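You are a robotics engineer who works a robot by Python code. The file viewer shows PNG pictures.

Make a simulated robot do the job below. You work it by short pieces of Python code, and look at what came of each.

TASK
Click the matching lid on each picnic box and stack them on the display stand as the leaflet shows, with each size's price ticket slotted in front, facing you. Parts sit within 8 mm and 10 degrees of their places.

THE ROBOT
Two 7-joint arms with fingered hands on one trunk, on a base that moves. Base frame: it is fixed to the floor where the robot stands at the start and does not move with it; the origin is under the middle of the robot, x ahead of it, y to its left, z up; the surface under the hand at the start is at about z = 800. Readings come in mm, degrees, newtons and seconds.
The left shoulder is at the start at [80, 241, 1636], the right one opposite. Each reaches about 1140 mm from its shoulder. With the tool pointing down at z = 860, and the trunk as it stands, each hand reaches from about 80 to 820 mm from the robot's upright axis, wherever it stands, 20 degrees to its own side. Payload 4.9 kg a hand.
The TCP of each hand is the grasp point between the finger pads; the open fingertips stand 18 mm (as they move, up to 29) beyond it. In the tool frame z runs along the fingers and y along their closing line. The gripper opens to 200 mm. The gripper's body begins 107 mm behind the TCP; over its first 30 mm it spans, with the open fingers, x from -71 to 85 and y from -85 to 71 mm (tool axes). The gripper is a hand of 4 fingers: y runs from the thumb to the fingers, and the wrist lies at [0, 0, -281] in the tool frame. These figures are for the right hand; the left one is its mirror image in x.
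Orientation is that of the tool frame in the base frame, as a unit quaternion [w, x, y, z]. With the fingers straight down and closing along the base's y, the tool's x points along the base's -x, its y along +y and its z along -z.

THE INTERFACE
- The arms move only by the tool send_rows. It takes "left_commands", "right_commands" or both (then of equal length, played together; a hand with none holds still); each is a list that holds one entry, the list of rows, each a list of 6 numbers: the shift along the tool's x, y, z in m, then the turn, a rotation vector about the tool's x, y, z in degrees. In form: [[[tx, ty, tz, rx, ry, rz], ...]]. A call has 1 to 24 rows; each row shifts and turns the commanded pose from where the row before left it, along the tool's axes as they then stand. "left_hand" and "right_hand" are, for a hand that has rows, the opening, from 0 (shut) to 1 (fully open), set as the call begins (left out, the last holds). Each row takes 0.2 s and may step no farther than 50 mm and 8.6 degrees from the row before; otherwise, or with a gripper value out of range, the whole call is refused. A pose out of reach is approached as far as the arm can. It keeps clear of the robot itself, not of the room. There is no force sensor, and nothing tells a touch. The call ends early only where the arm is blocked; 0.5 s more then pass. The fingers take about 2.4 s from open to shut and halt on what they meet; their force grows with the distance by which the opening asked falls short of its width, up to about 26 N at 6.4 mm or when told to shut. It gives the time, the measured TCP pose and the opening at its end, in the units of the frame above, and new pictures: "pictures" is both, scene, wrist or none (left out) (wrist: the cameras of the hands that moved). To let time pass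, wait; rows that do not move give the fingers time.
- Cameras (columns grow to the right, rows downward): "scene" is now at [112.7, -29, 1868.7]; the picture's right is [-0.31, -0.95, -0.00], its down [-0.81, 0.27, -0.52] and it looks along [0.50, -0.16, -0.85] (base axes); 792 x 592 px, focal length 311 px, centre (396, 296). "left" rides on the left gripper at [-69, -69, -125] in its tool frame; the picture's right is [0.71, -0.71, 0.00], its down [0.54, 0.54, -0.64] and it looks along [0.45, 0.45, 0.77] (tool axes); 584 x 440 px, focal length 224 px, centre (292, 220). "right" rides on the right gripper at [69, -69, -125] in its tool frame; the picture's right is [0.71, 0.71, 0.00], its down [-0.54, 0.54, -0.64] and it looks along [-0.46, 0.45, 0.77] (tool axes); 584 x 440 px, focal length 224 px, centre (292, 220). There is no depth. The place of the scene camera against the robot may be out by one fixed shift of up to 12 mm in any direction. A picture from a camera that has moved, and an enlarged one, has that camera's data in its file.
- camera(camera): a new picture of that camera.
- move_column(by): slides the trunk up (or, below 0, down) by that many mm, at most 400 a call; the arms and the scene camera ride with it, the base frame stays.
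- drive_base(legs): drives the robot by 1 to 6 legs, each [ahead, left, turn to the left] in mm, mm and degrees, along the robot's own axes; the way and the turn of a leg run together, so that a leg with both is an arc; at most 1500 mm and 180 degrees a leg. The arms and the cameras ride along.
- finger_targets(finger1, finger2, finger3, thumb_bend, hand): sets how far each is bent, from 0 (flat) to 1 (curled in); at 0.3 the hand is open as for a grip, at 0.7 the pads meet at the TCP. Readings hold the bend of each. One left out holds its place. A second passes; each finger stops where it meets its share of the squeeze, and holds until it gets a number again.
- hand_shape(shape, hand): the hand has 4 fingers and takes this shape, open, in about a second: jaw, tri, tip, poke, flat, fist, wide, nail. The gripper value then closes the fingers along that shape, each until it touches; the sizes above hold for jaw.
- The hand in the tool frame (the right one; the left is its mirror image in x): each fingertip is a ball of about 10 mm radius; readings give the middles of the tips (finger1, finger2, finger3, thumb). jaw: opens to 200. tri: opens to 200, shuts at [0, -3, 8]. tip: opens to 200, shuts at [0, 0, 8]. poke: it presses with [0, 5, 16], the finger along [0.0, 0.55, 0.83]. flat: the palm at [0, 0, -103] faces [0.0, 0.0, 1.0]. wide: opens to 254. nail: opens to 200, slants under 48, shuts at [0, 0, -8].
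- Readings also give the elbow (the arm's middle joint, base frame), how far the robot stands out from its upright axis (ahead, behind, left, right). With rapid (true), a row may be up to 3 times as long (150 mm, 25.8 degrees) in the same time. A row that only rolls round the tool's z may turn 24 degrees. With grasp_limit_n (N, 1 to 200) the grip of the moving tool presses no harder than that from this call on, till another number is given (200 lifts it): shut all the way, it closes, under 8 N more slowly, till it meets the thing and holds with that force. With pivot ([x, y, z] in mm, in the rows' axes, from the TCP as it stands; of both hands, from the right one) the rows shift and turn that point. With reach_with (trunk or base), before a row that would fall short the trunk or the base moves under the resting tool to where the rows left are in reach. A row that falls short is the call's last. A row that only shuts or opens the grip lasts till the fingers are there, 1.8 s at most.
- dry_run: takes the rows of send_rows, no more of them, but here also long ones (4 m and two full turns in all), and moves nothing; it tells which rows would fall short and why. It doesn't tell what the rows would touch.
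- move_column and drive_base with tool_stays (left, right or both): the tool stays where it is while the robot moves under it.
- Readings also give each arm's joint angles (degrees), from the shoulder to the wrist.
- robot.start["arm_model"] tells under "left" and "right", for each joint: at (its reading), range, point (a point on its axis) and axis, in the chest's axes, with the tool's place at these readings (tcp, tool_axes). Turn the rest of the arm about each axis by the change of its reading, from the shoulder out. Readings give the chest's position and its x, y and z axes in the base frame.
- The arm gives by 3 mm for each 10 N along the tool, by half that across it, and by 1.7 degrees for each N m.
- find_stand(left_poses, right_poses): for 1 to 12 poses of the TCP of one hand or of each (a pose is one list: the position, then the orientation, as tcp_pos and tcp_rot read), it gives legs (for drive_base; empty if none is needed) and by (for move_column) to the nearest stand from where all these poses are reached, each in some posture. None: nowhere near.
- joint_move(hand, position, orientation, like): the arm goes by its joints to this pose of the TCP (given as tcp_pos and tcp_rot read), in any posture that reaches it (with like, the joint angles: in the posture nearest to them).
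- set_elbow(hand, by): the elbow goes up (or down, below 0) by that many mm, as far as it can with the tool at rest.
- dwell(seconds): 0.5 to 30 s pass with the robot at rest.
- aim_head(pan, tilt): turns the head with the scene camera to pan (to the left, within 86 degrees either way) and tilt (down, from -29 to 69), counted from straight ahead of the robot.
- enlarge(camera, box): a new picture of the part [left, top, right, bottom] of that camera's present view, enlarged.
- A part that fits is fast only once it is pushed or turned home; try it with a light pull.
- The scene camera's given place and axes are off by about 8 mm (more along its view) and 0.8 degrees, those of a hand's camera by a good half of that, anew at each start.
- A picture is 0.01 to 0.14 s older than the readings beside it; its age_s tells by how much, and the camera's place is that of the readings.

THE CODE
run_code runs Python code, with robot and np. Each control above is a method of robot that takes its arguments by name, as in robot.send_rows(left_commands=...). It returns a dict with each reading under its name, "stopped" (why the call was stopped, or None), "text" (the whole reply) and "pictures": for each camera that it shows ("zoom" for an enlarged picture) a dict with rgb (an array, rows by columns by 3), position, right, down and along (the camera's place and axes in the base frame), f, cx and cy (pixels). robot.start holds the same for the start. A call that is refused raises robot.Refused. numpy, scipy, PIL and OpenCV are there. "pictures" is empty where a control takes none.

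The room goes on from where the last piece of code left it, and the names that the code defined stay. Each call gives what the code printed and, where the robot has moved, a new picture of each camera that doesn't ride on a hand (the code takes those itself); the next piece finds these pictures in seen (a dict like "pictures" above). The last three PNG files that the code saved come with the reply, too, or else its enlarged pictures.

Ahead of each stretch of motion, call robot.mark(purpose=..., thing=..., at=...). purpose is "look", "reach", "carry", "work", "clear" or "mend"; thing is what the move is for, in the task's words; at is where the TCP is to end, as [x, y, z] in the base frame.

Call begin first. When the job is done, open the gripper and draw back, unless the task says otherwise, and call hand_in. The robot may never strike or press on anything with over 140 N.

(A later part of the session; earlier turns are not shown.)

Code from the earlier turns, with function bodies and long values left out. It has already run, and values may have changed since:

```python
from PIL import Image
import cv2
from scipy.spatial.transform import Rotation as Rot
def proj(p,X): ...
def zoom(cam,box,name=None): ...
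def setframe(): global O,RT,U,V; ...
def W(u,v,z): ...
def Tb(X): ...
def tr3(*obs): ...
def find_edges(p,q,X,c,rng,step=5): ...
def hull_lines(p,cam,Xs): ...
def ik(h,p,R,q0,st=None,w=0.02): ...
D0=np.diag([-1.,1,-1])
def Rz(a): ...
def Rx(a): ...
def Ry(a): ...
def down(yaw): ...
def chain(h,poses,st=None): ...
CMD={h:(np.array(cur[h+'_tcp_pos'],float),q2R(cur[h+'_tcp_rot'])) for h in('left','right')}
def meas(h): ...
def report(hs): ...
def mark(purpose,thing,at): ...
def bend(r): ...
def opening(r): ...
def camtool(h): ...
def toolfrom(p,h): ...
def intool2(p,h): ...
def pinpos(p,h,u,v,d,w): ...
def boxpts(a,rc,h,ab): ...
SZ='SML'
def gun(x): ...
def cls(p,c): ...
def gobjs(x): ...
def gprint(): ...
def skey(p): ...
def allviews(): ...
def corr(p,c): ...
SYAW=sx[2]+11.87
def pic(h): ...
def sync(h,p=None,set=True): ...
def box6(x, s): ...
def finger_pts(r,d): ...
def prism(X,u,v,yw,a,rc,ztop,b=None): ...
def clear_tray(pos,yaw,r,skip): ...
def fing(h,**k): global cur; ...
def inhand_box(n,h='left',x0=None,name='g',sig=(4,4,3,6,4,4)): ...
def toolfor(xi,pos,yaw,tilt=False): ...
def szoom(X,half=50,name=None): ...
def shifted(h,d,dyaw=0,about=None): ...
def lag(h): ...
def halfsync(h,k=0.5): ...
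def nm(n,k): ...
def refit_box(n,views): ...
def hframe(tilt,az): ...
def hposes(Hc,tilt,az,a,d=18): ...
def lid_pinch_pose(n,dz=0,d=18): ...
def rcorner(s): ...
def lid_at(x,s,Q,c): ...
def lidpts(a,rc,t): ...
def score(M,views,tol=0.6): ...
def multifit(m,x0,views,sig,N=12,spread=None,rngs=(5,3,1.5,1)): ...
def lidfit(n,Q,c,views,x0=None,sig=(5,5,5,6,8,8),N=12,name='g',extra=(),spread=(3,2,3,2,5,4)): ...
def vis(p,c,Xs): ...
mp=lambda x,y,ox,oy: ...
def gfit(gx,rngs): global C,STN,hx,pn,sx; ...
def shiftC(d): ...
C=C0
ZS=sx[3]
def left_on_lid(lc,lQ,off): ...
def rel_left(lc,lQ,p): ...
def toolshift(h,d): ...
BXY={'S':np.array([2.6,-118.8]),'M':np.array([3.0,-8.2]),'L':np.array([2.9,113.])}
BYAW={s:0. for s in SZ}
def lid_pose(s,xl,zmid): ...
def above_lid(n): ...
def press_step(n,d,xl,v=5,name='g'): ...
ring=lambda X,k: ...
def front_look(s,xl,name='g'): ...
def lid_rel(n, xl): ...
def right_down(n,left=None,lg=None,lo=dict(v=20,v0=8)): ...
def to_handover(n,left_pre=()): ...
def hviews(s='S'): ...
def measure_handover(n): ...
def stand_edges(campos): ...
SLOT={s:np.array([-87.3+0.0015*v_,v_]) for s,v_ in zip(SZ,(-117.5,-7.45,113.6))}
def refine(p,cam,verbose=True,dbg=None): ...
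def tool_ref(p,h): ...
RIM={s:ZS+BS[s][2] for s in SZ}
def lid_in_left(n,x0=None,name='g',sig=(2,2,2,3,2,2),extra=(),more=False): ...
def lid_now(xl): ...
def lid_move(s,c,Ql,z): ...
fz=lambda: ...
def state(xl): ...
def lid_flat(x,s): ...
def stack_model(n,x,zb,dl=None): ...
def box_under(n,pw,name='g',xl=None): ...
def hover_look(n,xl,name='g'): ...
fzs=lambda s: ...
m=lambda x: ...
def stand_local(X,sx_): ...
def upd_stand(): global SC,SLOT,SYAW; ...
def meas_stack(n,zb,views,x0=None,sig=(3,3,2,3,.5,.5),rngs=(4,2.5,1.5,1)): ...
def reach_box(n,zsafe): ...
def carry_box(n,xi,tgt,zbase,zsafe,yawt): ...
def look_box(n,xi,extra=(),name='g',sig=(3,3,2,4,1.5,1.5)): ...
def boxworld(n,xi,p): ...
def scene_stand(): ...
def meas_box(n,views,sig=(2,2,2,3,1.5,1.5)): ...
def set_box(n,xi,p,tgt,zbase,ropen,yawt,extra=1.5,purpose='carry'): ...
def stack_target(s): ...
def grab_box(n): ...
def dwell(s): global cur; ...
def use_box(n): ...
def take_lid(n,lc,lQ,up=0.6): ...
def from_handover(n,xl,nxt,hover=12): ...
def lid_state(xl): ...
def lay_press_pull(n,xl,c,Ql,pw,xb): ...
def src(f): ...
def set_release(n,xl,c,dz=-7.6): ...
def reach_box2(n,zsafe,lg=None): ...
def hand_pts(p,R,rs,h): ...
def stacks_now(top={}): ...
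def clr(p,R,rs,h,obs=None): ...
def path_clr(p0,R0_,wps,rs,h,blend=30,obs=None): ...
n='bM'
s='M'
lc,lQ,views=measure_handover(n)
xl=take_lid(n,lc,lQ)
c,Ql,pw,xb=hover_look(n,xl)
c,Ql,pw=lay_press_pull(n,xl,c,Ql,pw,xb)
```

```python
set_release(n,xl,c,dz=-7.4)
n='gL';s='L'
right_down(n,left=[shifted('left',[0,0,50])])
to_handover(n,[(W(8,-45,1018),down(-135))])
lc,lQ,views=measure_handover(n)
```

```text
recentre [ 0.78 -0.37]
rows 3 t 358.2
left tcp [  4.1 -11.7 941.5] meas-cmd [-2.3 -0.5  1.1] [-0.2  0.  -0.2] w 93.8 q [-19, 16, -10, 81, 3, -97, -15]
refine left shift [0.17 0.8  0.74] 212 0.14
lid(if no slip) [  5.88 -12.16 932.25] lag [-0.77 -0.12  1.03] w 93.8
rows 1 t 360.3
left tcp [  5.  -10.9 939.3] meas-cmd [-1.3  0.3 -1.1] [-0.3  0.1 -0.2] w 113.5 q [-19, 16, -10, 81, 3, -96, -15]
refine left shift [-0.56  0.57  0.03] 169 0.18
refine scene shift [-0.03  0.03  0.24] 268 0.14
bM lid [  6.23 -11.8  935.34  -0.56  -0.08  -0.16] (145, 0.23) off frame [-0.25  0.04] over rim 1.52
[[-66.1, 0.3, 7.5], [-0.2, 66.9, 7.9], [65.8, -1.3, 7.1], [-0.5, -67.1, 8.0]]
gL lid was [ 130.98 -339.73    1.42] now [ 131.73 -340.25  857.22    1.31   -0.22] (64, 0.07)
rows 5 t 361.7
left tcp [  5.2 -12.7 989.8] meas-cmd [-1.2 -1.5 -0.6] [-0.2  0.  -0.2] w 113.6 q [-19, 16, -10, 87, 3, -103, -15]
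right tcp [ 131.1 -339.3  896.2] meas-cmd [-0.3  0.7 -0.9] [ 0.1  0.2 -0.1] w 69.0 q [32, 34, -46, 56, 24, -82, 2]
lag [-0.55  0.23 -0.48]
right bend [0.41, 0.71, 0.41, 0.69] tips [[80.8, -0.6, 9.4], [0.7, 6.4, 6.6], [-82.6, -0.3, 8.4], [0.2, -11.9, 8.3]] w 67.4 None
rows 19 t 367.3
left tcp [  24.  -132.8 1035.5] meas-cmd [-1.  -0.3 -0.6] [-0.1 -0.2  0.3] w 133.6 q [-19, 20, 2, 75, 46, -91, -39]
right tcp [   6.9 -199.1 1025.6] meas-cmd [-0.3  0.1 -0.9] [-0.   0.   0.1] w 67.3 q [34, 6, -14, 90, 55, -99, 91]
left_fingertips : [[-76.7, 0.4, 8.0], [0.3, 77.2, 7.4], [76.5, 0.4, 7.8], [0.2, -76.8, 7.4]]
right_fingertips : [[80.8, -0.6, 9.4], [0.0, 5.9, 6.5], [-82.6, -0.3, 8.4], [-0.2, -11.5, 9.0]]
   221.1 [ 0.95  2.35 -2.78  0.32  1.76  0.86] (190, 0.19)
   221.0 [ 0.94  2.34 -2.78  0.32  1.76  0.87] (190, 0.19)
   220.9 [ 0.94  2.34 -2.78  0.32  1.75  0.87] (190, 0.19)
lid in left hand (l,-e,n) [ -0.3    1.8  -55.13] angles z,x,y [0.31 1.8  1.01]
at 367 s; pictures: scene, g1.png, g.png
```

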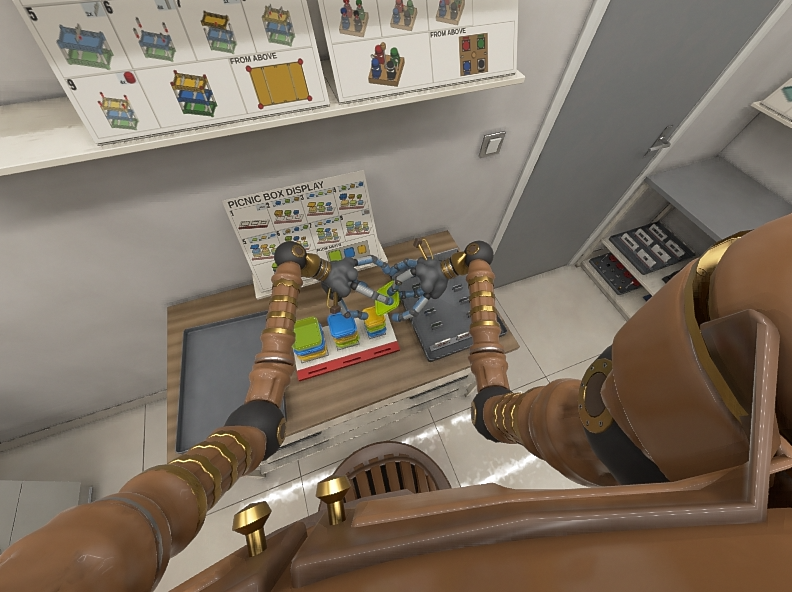

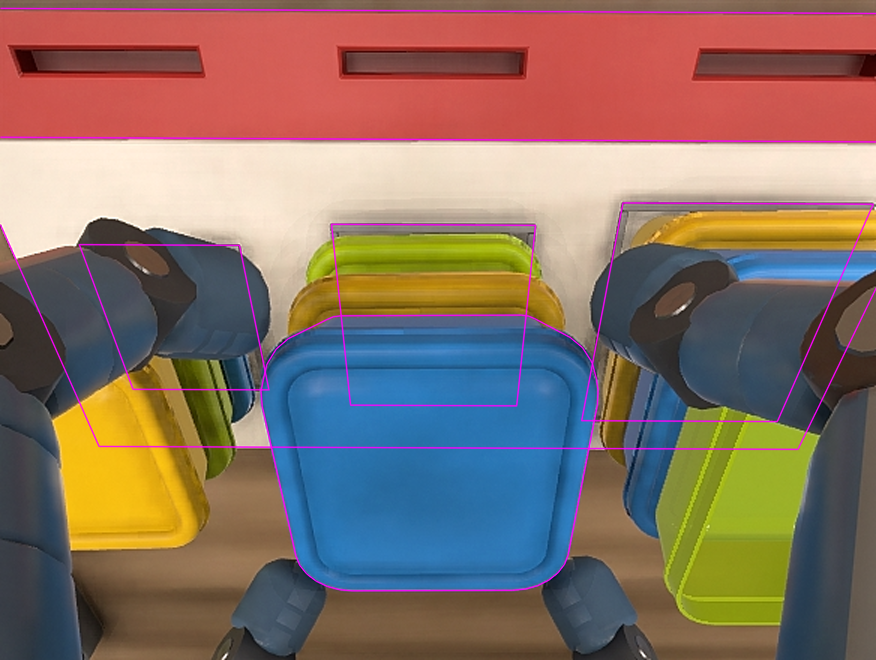

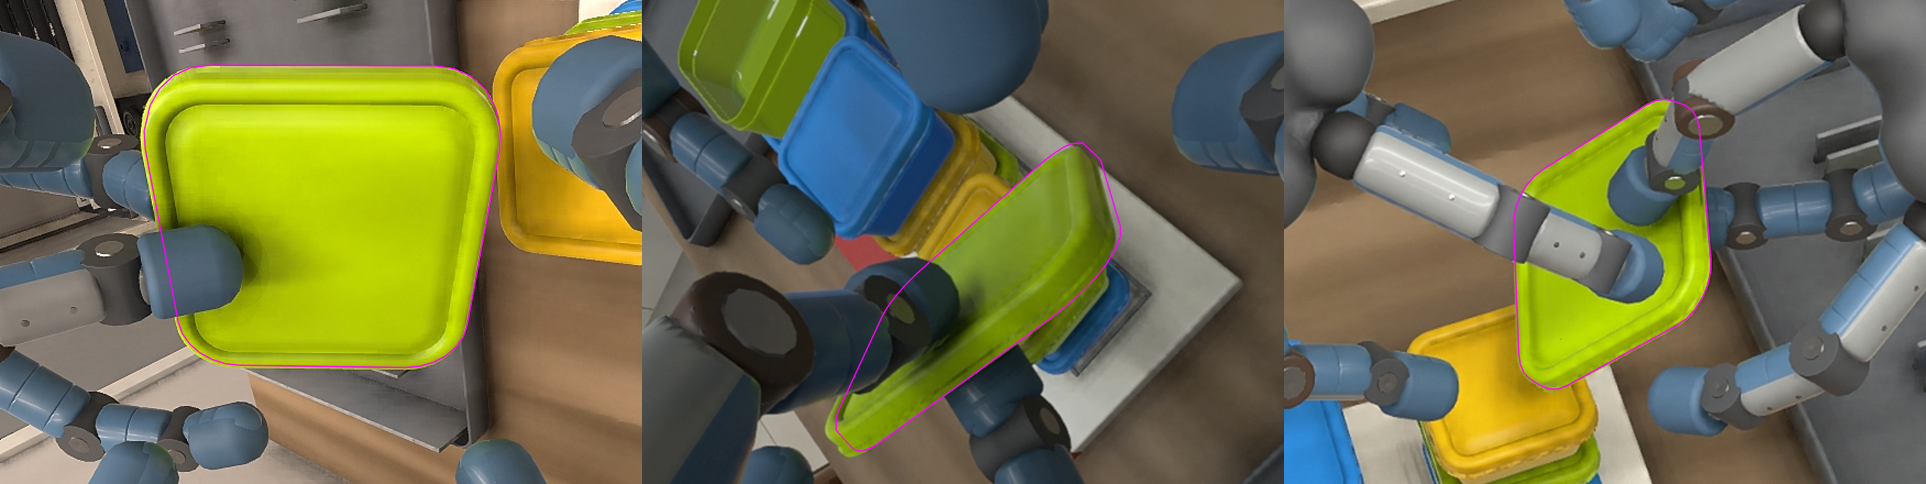

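```python
pt1=zoom('scene',[420,312,508,362]);Image.fromarray(cv2.resize(pt1['rgb'],None,fx=1.5,fy=1.5,interpolation=cv2.INTER_CUBIC)).save('g0.png');print(pt1['rgb'].shape)
pl=zoom('scene',[225,160,395,300]);Image.fromarray(cv2.resize(pl['rgb'],None,fx=1.6,fy=1.6,interpolation=cv2.INTER_CUBIC)).save('g1.png')
pL=pic('left');Image.fromarray(cv2.resize(pL['rgb'],None,fx=2,fy=2,interpolation=cv2.INTER_CUBIC)).save('g.png')
```

```text
(592, 792, 3)
at 367 s; pictures: g0.png, g1.png, g.png
```

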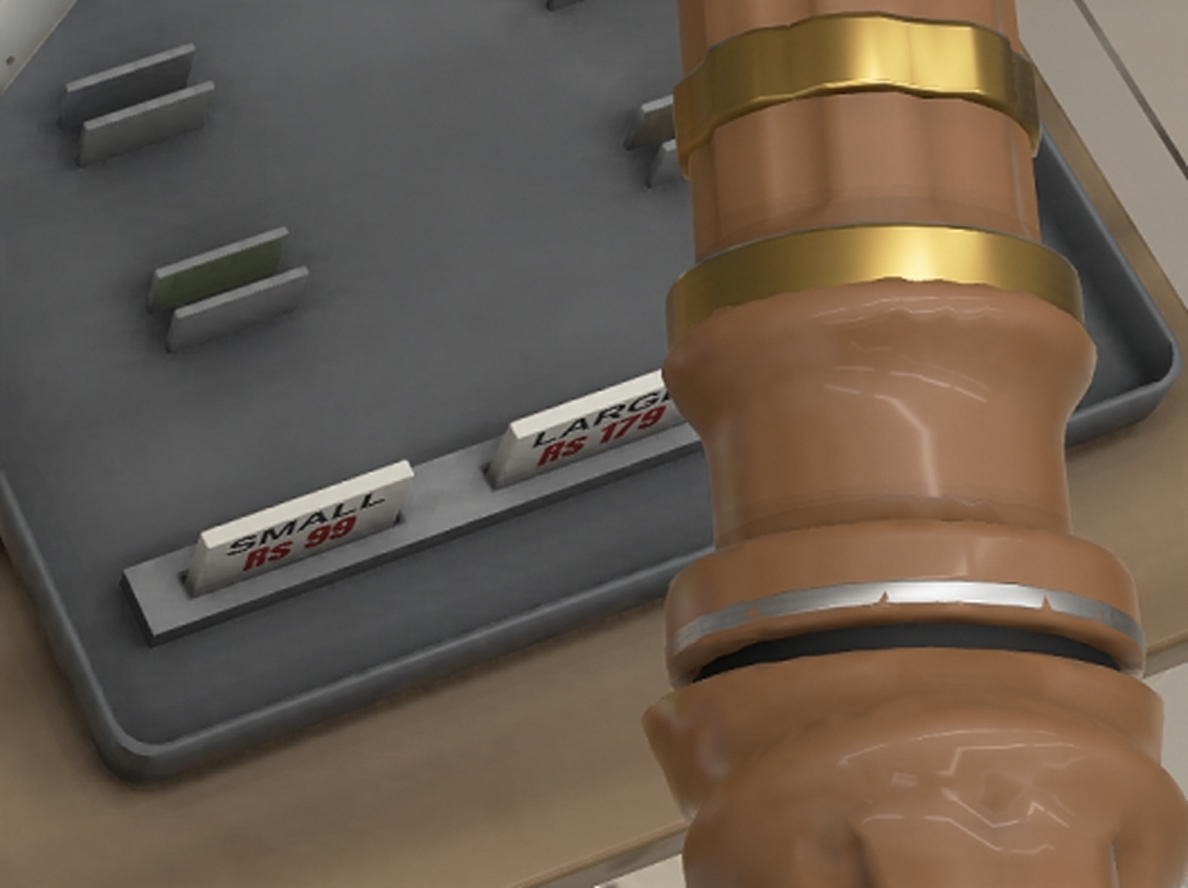

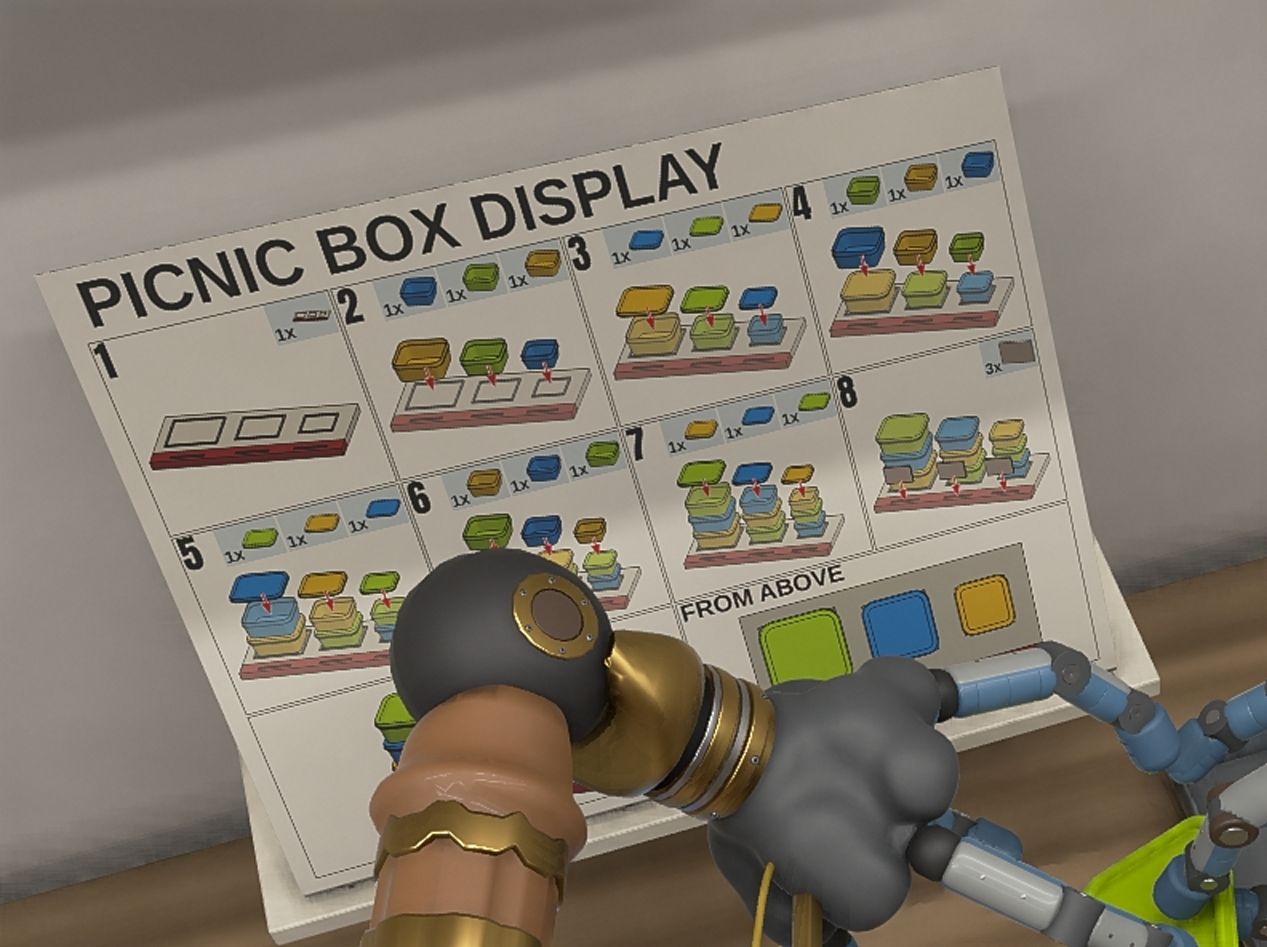

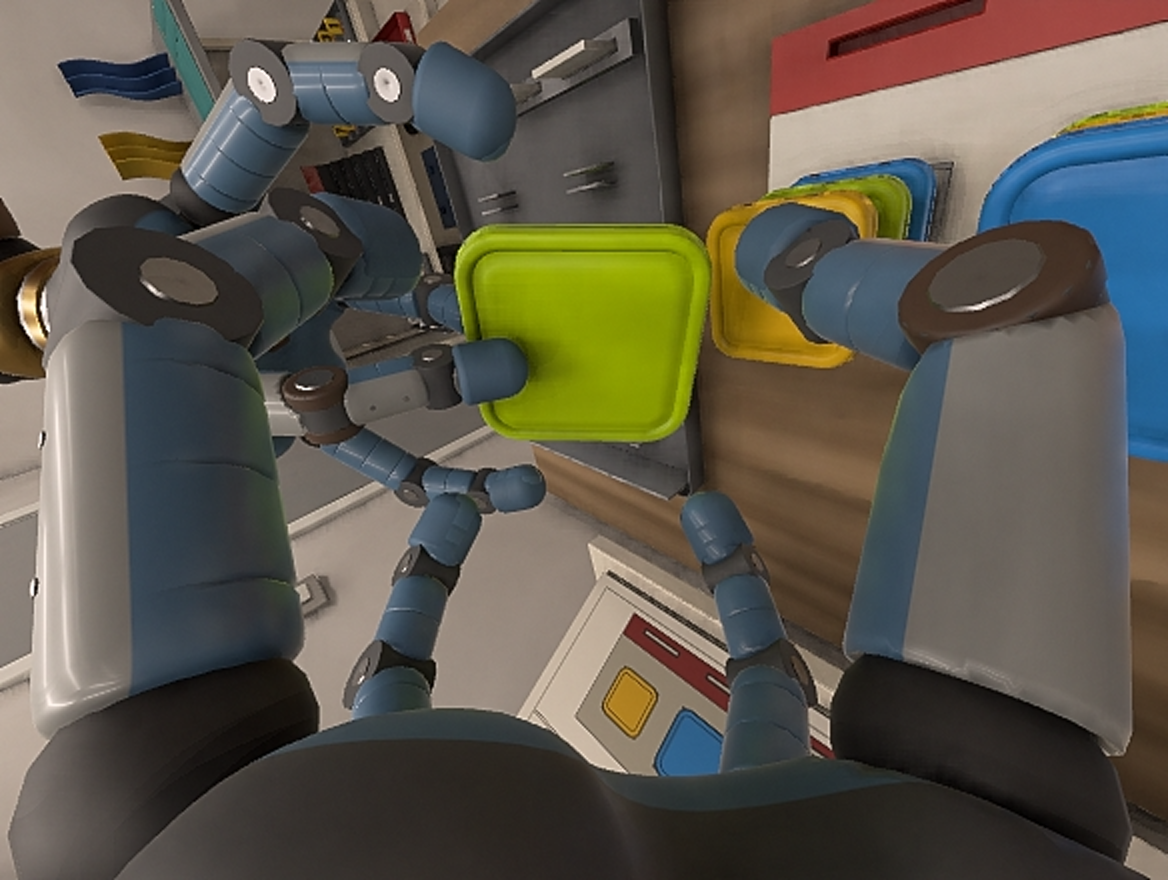

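```python
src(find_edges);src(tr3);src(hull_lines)
pa=zoom('scene',[430,334,456,353.5]);pb=zoom('left',[252,2,332,62])
print(pa['f'],pb['f'])
Image.fromarray(cv2.resize(pa['rgb'],None,fx=1.5,fy=1.5,interpolation=cv2.INTER_CUBIC)).save('g0.png')
Image.fromarray(cv2.resize(pb['rgb'],None,fx=2,fy=2,interpolation=cv2.INTER_CUBIC)).save('g1.png')
```

```text
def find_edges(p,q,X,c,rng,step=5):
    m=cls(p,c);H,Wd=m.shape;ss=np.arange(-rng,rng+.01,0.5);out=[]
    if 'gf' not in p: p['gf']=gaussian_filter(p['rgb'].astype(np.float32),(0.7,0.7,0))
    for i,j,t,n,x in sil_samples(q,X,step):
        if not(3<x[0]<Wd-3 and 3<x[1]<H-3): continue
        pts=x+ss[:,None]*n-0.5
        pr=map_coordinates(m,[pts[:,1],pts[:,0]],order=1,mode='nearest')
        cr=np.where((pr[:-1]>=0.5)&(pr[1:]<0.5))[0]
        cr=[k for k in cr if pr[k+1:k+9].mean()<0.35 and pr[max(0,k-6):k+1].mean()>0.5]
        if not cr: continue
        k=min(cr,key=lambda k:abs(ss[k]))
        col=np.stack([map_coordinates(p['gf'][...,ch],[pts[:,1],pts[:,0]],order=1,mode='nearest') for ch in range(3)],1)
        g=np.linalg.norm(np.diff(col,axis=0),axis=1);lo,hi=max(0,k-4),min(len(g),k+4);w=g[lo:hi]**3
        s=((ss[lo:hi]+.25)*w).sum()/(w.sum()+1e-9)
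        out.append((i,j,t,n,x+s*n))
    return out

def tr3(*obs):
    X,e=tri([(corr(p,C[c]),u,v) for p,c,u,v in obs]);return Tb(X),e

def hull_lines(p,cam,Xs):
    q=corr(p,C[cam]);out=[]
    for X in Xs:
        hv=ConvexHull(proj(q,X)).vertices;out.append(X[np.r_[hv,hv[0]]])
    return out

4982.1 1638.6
at 367 s; pictures: g0.png, g1.png
```

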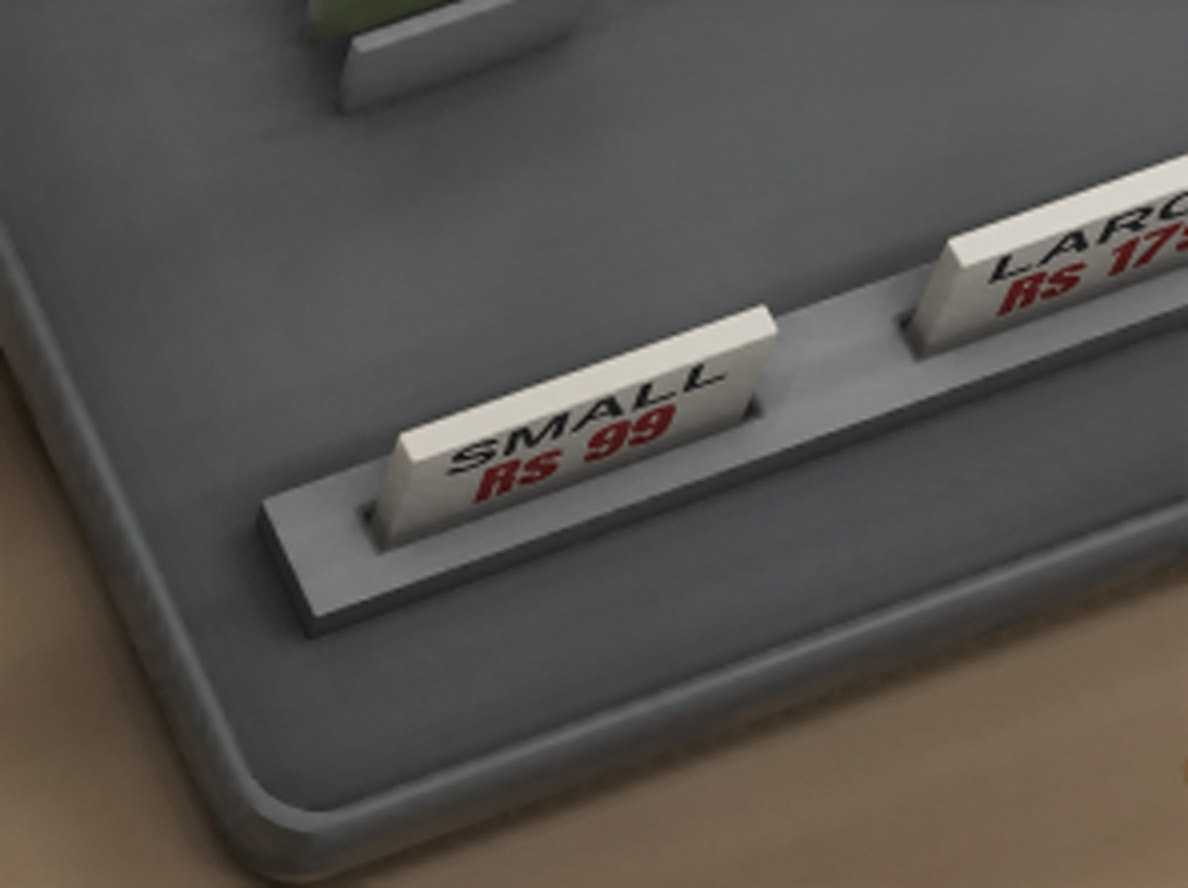

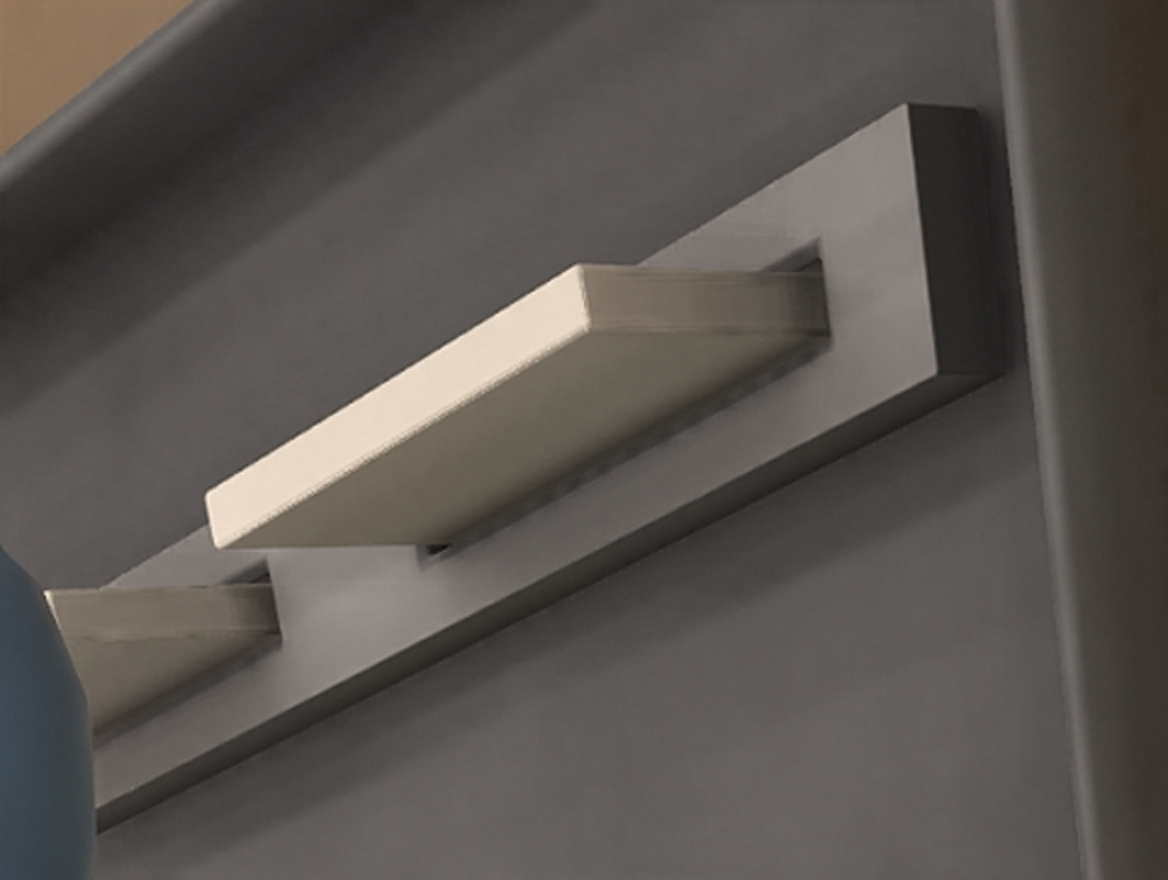

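```python
cor={'far_l':((400,434),(590,333)),'near_l':((411,463),(580,264)),'far_r':((765,303),(216,549)),'near_r':((777,330),(205,495)),'hold_near_l':((315,617),(906,103)),'hold_far_l':((262,503),(937,373)),'hold_bot_near':((310,638),(975,109)),'L_near_l':((960,266),(44,591))}
for k,(a_,b_) in cor.items():
    X,e=tr3((pa,'scene',a_[0]/1.5,a_[1]/1.5),(pb,'left',b_[0]/2,b_[1]/2));print(k,X.round(1),np.round(e,2))
```

```text
far_l [-127.4 -302.1  841.5] [0.3 0.3]
near_l [-132.3 -301.7  841.9] [0.3 0.3]
far_r [-126.1 -361.5  842. ] [0.1 0.1]
near_r [-130.7 -361.4  842.2] [0.2 0.2]
hold_near_l [-140.2 -286.9  812.1] [0.3 0.3]
hold_far_l [-120.6 -286.6  811.7] [0.4 0.4]
hold_bot_near [-140.1 -287.3  802.4] [0. 0.]
L_near_l [-130.1 -391.5  842.8] [0.4 0.4]
at 367 s; pictures: none, as the robot has not moved
```

```python
TK={'S':np.array([-129.1,-331.7,1.35]),'L':np.array([-127.1,-421.6,1.35]),'M':np.array([-125.0,-511.5,1.35])};TZ=842.5;TH=35
def tpose(u,v,z,yw,th=None):
    R=RT@Rz(yw)@Ry(-(TH if th is None else th))@Rz(180)@D0;return W(u,v,z)-8*R[:,2],R
def curled(d):
    j=np.array([[7,-16.5],[32,-27],[64,-52],[55,-112]]);out=[]
    for a,b in zip(j[:-1],j[1:]):
        for t in np.linspace(0,1,12): q=a+(b-a)*t;out.append([d[0]*q[0],d[1]*q[0],q[1]])
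    return np.array(out)
def thand(p,R,r):
    P={'f2':finger_pts(r,(0,1)),'th':finger_pts(r,(0,-1)),'far':curled((1,0)),'near':curled((-1,0)),'cam':np.array([[69,-69,-125.]]),'palm':np.array([[75,0,-120.],[75,0,-150.]])}
    return {k:np.array([Tb(x) for x in v@R.T+p]) for k,v in P.items()}
for k in SZ:
    H=thand(*tpose(*SLOT[k],837,SYAW),45);ob=stacks_now()
    print(k,{a:round(float(min(prism(X,*o).min() for o in ob.values())-12),1) for a,X in H.items()},'zmin',{a:round(X[:,2].min()-12,1) for a,X in H.items()})
H=thand(*tpose(*TK['S'][:2],834,1.35),45)
print({a:round(float(prism(X,*TK['L'][:2],1.35,2.5,.1,843,30).min()-11),1) for a,X in H.items()},{a:(X[X[:,2].argmin()].round()) for a,X in H.items()})
def rows_to(h,poses):
    p,R=CMD[h];rows=[]
    for p2,R2 in poses: rows.append([*(R.T@(p2-p)/1000),*np.degrees(Rot.from_matrix(R.T@R2).as_rotvec())]);p,R=p2,R2
    return [[[float(x) for x in r] for r in rows]]
seq=[toolshift('right',[0,0,-50]),tpose(-129,-332,904,1.35),tpose(-129,-332,834,1.35),tpose(*SLOT['S'],837,-1),tpose(-127,-421,834,1.35),tpose(*SLOT['L'],837,-1),tpose(-125,-511,834,1.35),tpose(*SLOT['M'],837,-1)]
print(robot.dry_run(right_commands=rows_to('right',seq))['text'])
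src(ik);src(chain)
```

```text
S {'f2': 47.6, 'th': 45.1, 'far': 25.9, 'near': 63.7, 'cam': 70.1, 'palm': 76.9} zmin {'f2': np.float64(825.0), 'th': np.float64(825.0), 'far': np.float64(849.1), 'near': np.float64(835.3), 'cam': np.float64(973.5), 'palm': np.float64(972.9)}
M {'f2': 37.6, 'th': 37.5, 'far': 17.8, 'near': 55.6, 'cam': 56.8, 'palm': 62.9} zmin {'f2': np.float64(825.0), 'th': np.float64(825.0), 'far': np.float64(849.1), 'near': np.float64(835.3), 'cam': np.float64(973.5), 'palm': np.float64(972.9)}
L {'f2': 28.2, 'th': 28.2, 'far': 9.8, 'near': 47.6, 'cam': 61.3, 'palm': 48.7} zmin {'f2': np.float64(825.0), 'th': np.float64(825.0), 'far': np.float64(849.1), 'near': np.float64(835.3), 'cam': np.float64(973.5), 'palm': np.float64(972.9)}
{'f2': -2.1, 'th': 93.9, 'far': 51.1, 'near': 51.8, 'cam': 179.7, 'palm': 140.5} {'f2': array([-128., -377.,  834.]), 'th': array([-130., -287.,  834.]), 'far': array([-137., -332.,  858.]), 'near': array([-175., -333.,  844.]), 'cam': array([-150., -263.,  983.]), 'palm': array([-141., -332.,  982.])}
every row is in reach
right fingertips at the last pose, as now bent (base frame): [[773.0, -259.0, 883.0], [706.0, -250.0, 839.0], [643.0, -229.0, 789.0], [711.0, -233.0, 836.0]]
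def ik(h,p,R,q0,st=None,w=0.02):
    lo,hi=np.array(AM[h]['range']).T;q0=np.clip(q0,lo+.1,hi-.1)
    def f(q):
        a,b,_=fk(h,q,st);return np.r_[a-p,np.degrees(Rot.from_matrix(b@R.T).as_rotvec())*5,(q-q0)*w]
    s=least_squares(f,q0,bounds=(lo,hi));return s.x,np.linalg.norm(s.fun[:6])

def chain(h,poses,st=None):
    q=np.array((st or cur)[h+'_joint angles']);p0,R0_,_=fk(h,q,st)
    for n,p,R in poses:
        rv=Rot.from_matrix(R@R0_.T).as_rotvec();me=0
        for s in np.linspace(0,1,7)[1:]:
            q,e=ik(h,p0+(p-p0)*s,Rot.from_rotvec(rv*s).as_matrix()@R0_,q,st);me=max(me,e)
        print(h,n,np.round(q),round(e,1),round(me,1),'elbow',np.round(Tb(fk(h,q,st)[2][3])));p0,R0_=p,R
at 367 s; pictures: scene
```

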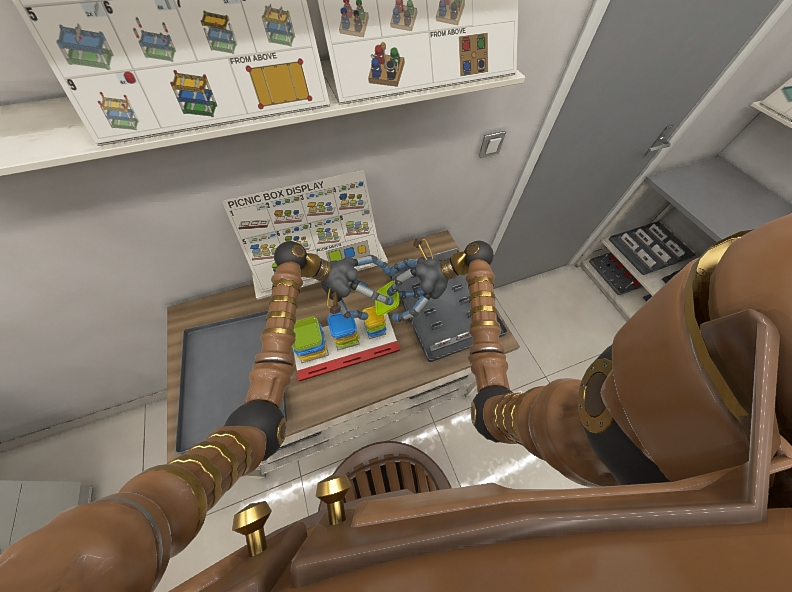

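```python
use_box(n);print(BXY[s],RIM[s],BYAW[s])
ph,Rh=tpose(*TK['S'][:2],TZ-7+72,TK['S'][2]);p1,R1=toolshift('right',[0,0,-50])
Rm=Rot.from_rotvec(.6*Rot.from_matrix(Rh@R1.T).as_rotvec()).as_matrix()@R1
nxt=[(W(-85,-305,1000),Rm),(ph,Rh)]
pc=path_clr(*CMD['right'],[(p1,R1)]+nxt,[82,22,82,22],'right');print(pc);assert min(pc.values())>20
xl=take_lid(n,lc,lQ)
from_handover(n,xl,nxt)
c,Ql,pw,xb=hover_look(n,xl)
```

```text
[  7.15 108.98] 947.2630397740924 -0.6433725168120309
{'S': 79.2, 'M': 137.1, 'L': 231.1}
rows 5 t 368.8
left tcp [  15.8 -164.9 1003.5] meas-cmd [-1.9 -0.8  0.4] [ 0.1 -0.  -0. ] w 133.6 q [-22, 22, 1, 69, 45, -86, -39]
gL lid in left [ 0.47 -0.49 -7.43 -0.01 -0.21  0.16] (98, 0.09) | at [  15.61 -169.69  998.84] yaw,tilts [-21.52 -43.19  16.05]
rows 2 t 369.3
left tcp [  16.7 -163.9 1004.1] meas-cmd [-1.7 -0.7 -0.8] [-0. -0.  0.] w 133.6 q [-21, 22, 1, 69, 45, -87, -39]
rows 1 t 370.9
left tcp [  16.3 -164.  1004.1] meas-cmd [-2.1 -0.8 -0.8] [0.  0.2 0.1] w 109.6 q [-21, 22, 1, 69, 45, -87, -39]
[[-65.2, -0.3, 7.2], [0.4, 65.5, 7.8], [64.4, 0.1, 7.7], [0.0, -64.3, 8.3]]
right bend [0.41, 0.67, 0.41, 0.65] tips [[80.8, -0.6, 9.4], [0.5, 19.0, 7.6], [-82.6, -0.3, 8.4], [0.4, -22.4, 9.4]] w 69.9 None
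gL lid in left [ 0.18 -0.55 -9.41 -0.52 -0.32  0.1 ] (81, 0.07) | at [  14.16 -169.95  998.29] yaw,tilts [-21.9  -43.31  15.9 ]
rows 14 t 376.9
left tcp [  4.8 109.8 968. ] meas-cmd [-2.2  0.3 -0.7] [-0.3 -0.  -0.4] w 109.5 q [-12, 10, -4, 93, 1, -102, -28]
right tcp [-133.3 -331.8  913.3] meas-cmd [ 0.4 -0.  -0.8] [0.2 0.3 0.4] w 69.5 q [12, -26, 8, 112, 20, -54, 61]
refine left shift [0.97 0.36 0.03] 166 0.13
lid [  5.96 109.97 960.21] [-1.   -0.51 -0.12]
box under [  8.   109.06 947.26  -0.6    0.    -0.  ] (35, 0.08) prior [  7.15 108.98] -0.6433725168120309
at 377 s; pictures: scene, g0.png, g.png
```

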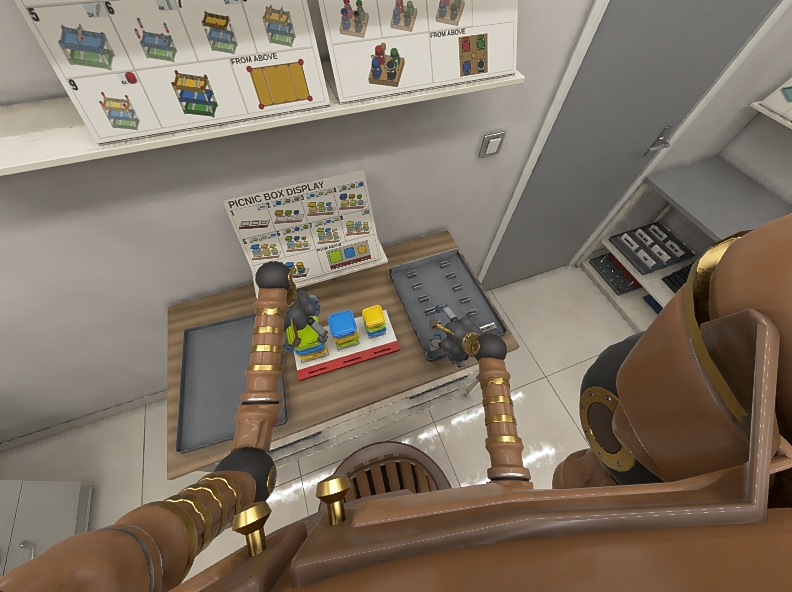

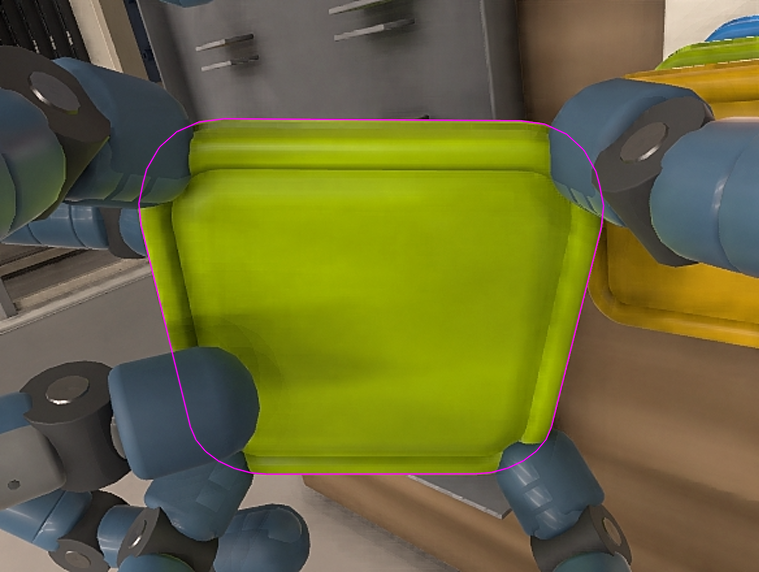

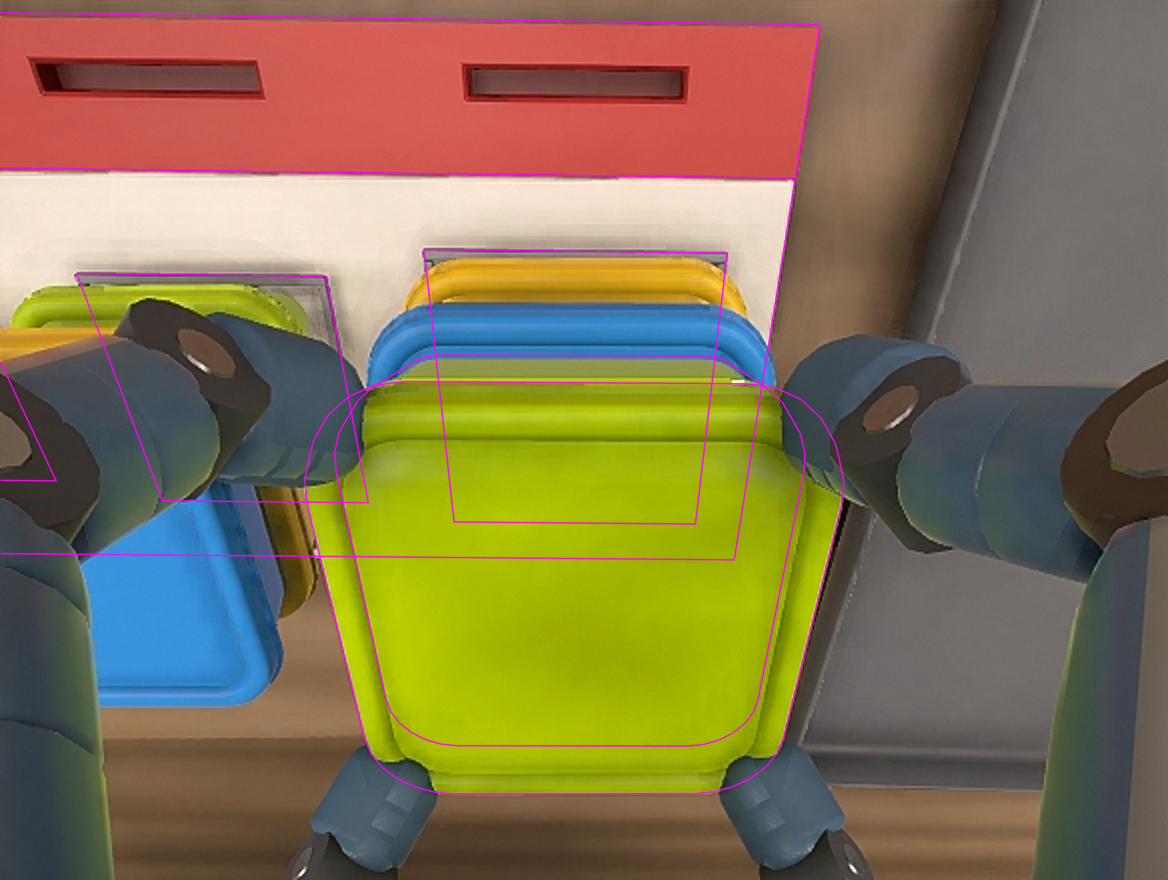

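```python
c,Ql,pw=lay_press_pull(n,xl,c,Ql,pw,xb)
pS=zoom('left',[120,20,464,280]);uv=proj(corr(pic('left'),C['left']),W(*SLOT['L'],ZS))[0]
pS=zoom('left',[uv[0]-44,uv[1]-33,uv[0]+44,uv[1]+33]);Image.fromarray(cv2.resize(pS['rgb'],None,fx=2,fy=2,interpolation=cv2.INTER_CUBIC)).save('g1.png')
uv=proj(corr(pic('left'),C['left']),W(*SLOT['M'],ZS))[0]
pM=zoom('left',[uv[0]-44,uv[1]-33,uv[0]+44,uv[1]+33]);Image.fromarray(cv2.resize(pM['rgb'],None,fx=2,fy=2,interpolation=cv2.INTER_CUBIC)).save('g0.png')
pw_slot=zoom('left',[120,20,464,280]);refine(pw_slot,'left')
```

```text
rows 5 t 378.4
left tcp [  7.  109.  957.6] meas-cmd [-0.4 -0.5  0.7] [ 0.  -0.1  0.1] w 111.3 q [-12, 10, -4, 91, 0, -100, -27]
refine left shift [ 0.09  0.15 -0.32] 158 0.12
lid(if no slip) [  7.83 108.98 947.51] lag [ 0.22 -0.04  0.05] w 111.3
rows 5 t 379.8
left tcp [  6.7 108.5 953.4] meas-cmd [ 1.3 -1.   6. ] [ 0.1 -0.2  0.2] w 108.5 q [-12, 10, -4, 90, 0, -100, -27]
refine left shift [ 0.09 -0.1   0.16] 158 0.11
lid(if no slip) [  7.26 108.5  943.67] lag [ 1.66 -0.54  5.71] w 108.5
[[-63.9, 0.2, 7.1], [0.4, 63.3, 7.6], [64.2, 0.5, 6.7], [-0.2, -63.9, 7.8]]
rows 4 t 382.7
left tcp [  7.4 108.7 959.8] meas-cmd [-0.  -0.8 -0.3] [-0.   0.   0.2] w 112.0 q [-12, 10, -4, 91, 0, -101, -27]
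refine left shift [0.04 0.26 0.06] 160 0.11
lid(if no slip) [  7.74 108.85 949.7 ] lag [ 0.19 -0.19 -0.97] w 112.0
refine left shift [0.04 0.26 0.07] 160 0.11
at 383 s; pictures: scene, g.png, g1.png, g0.png
```

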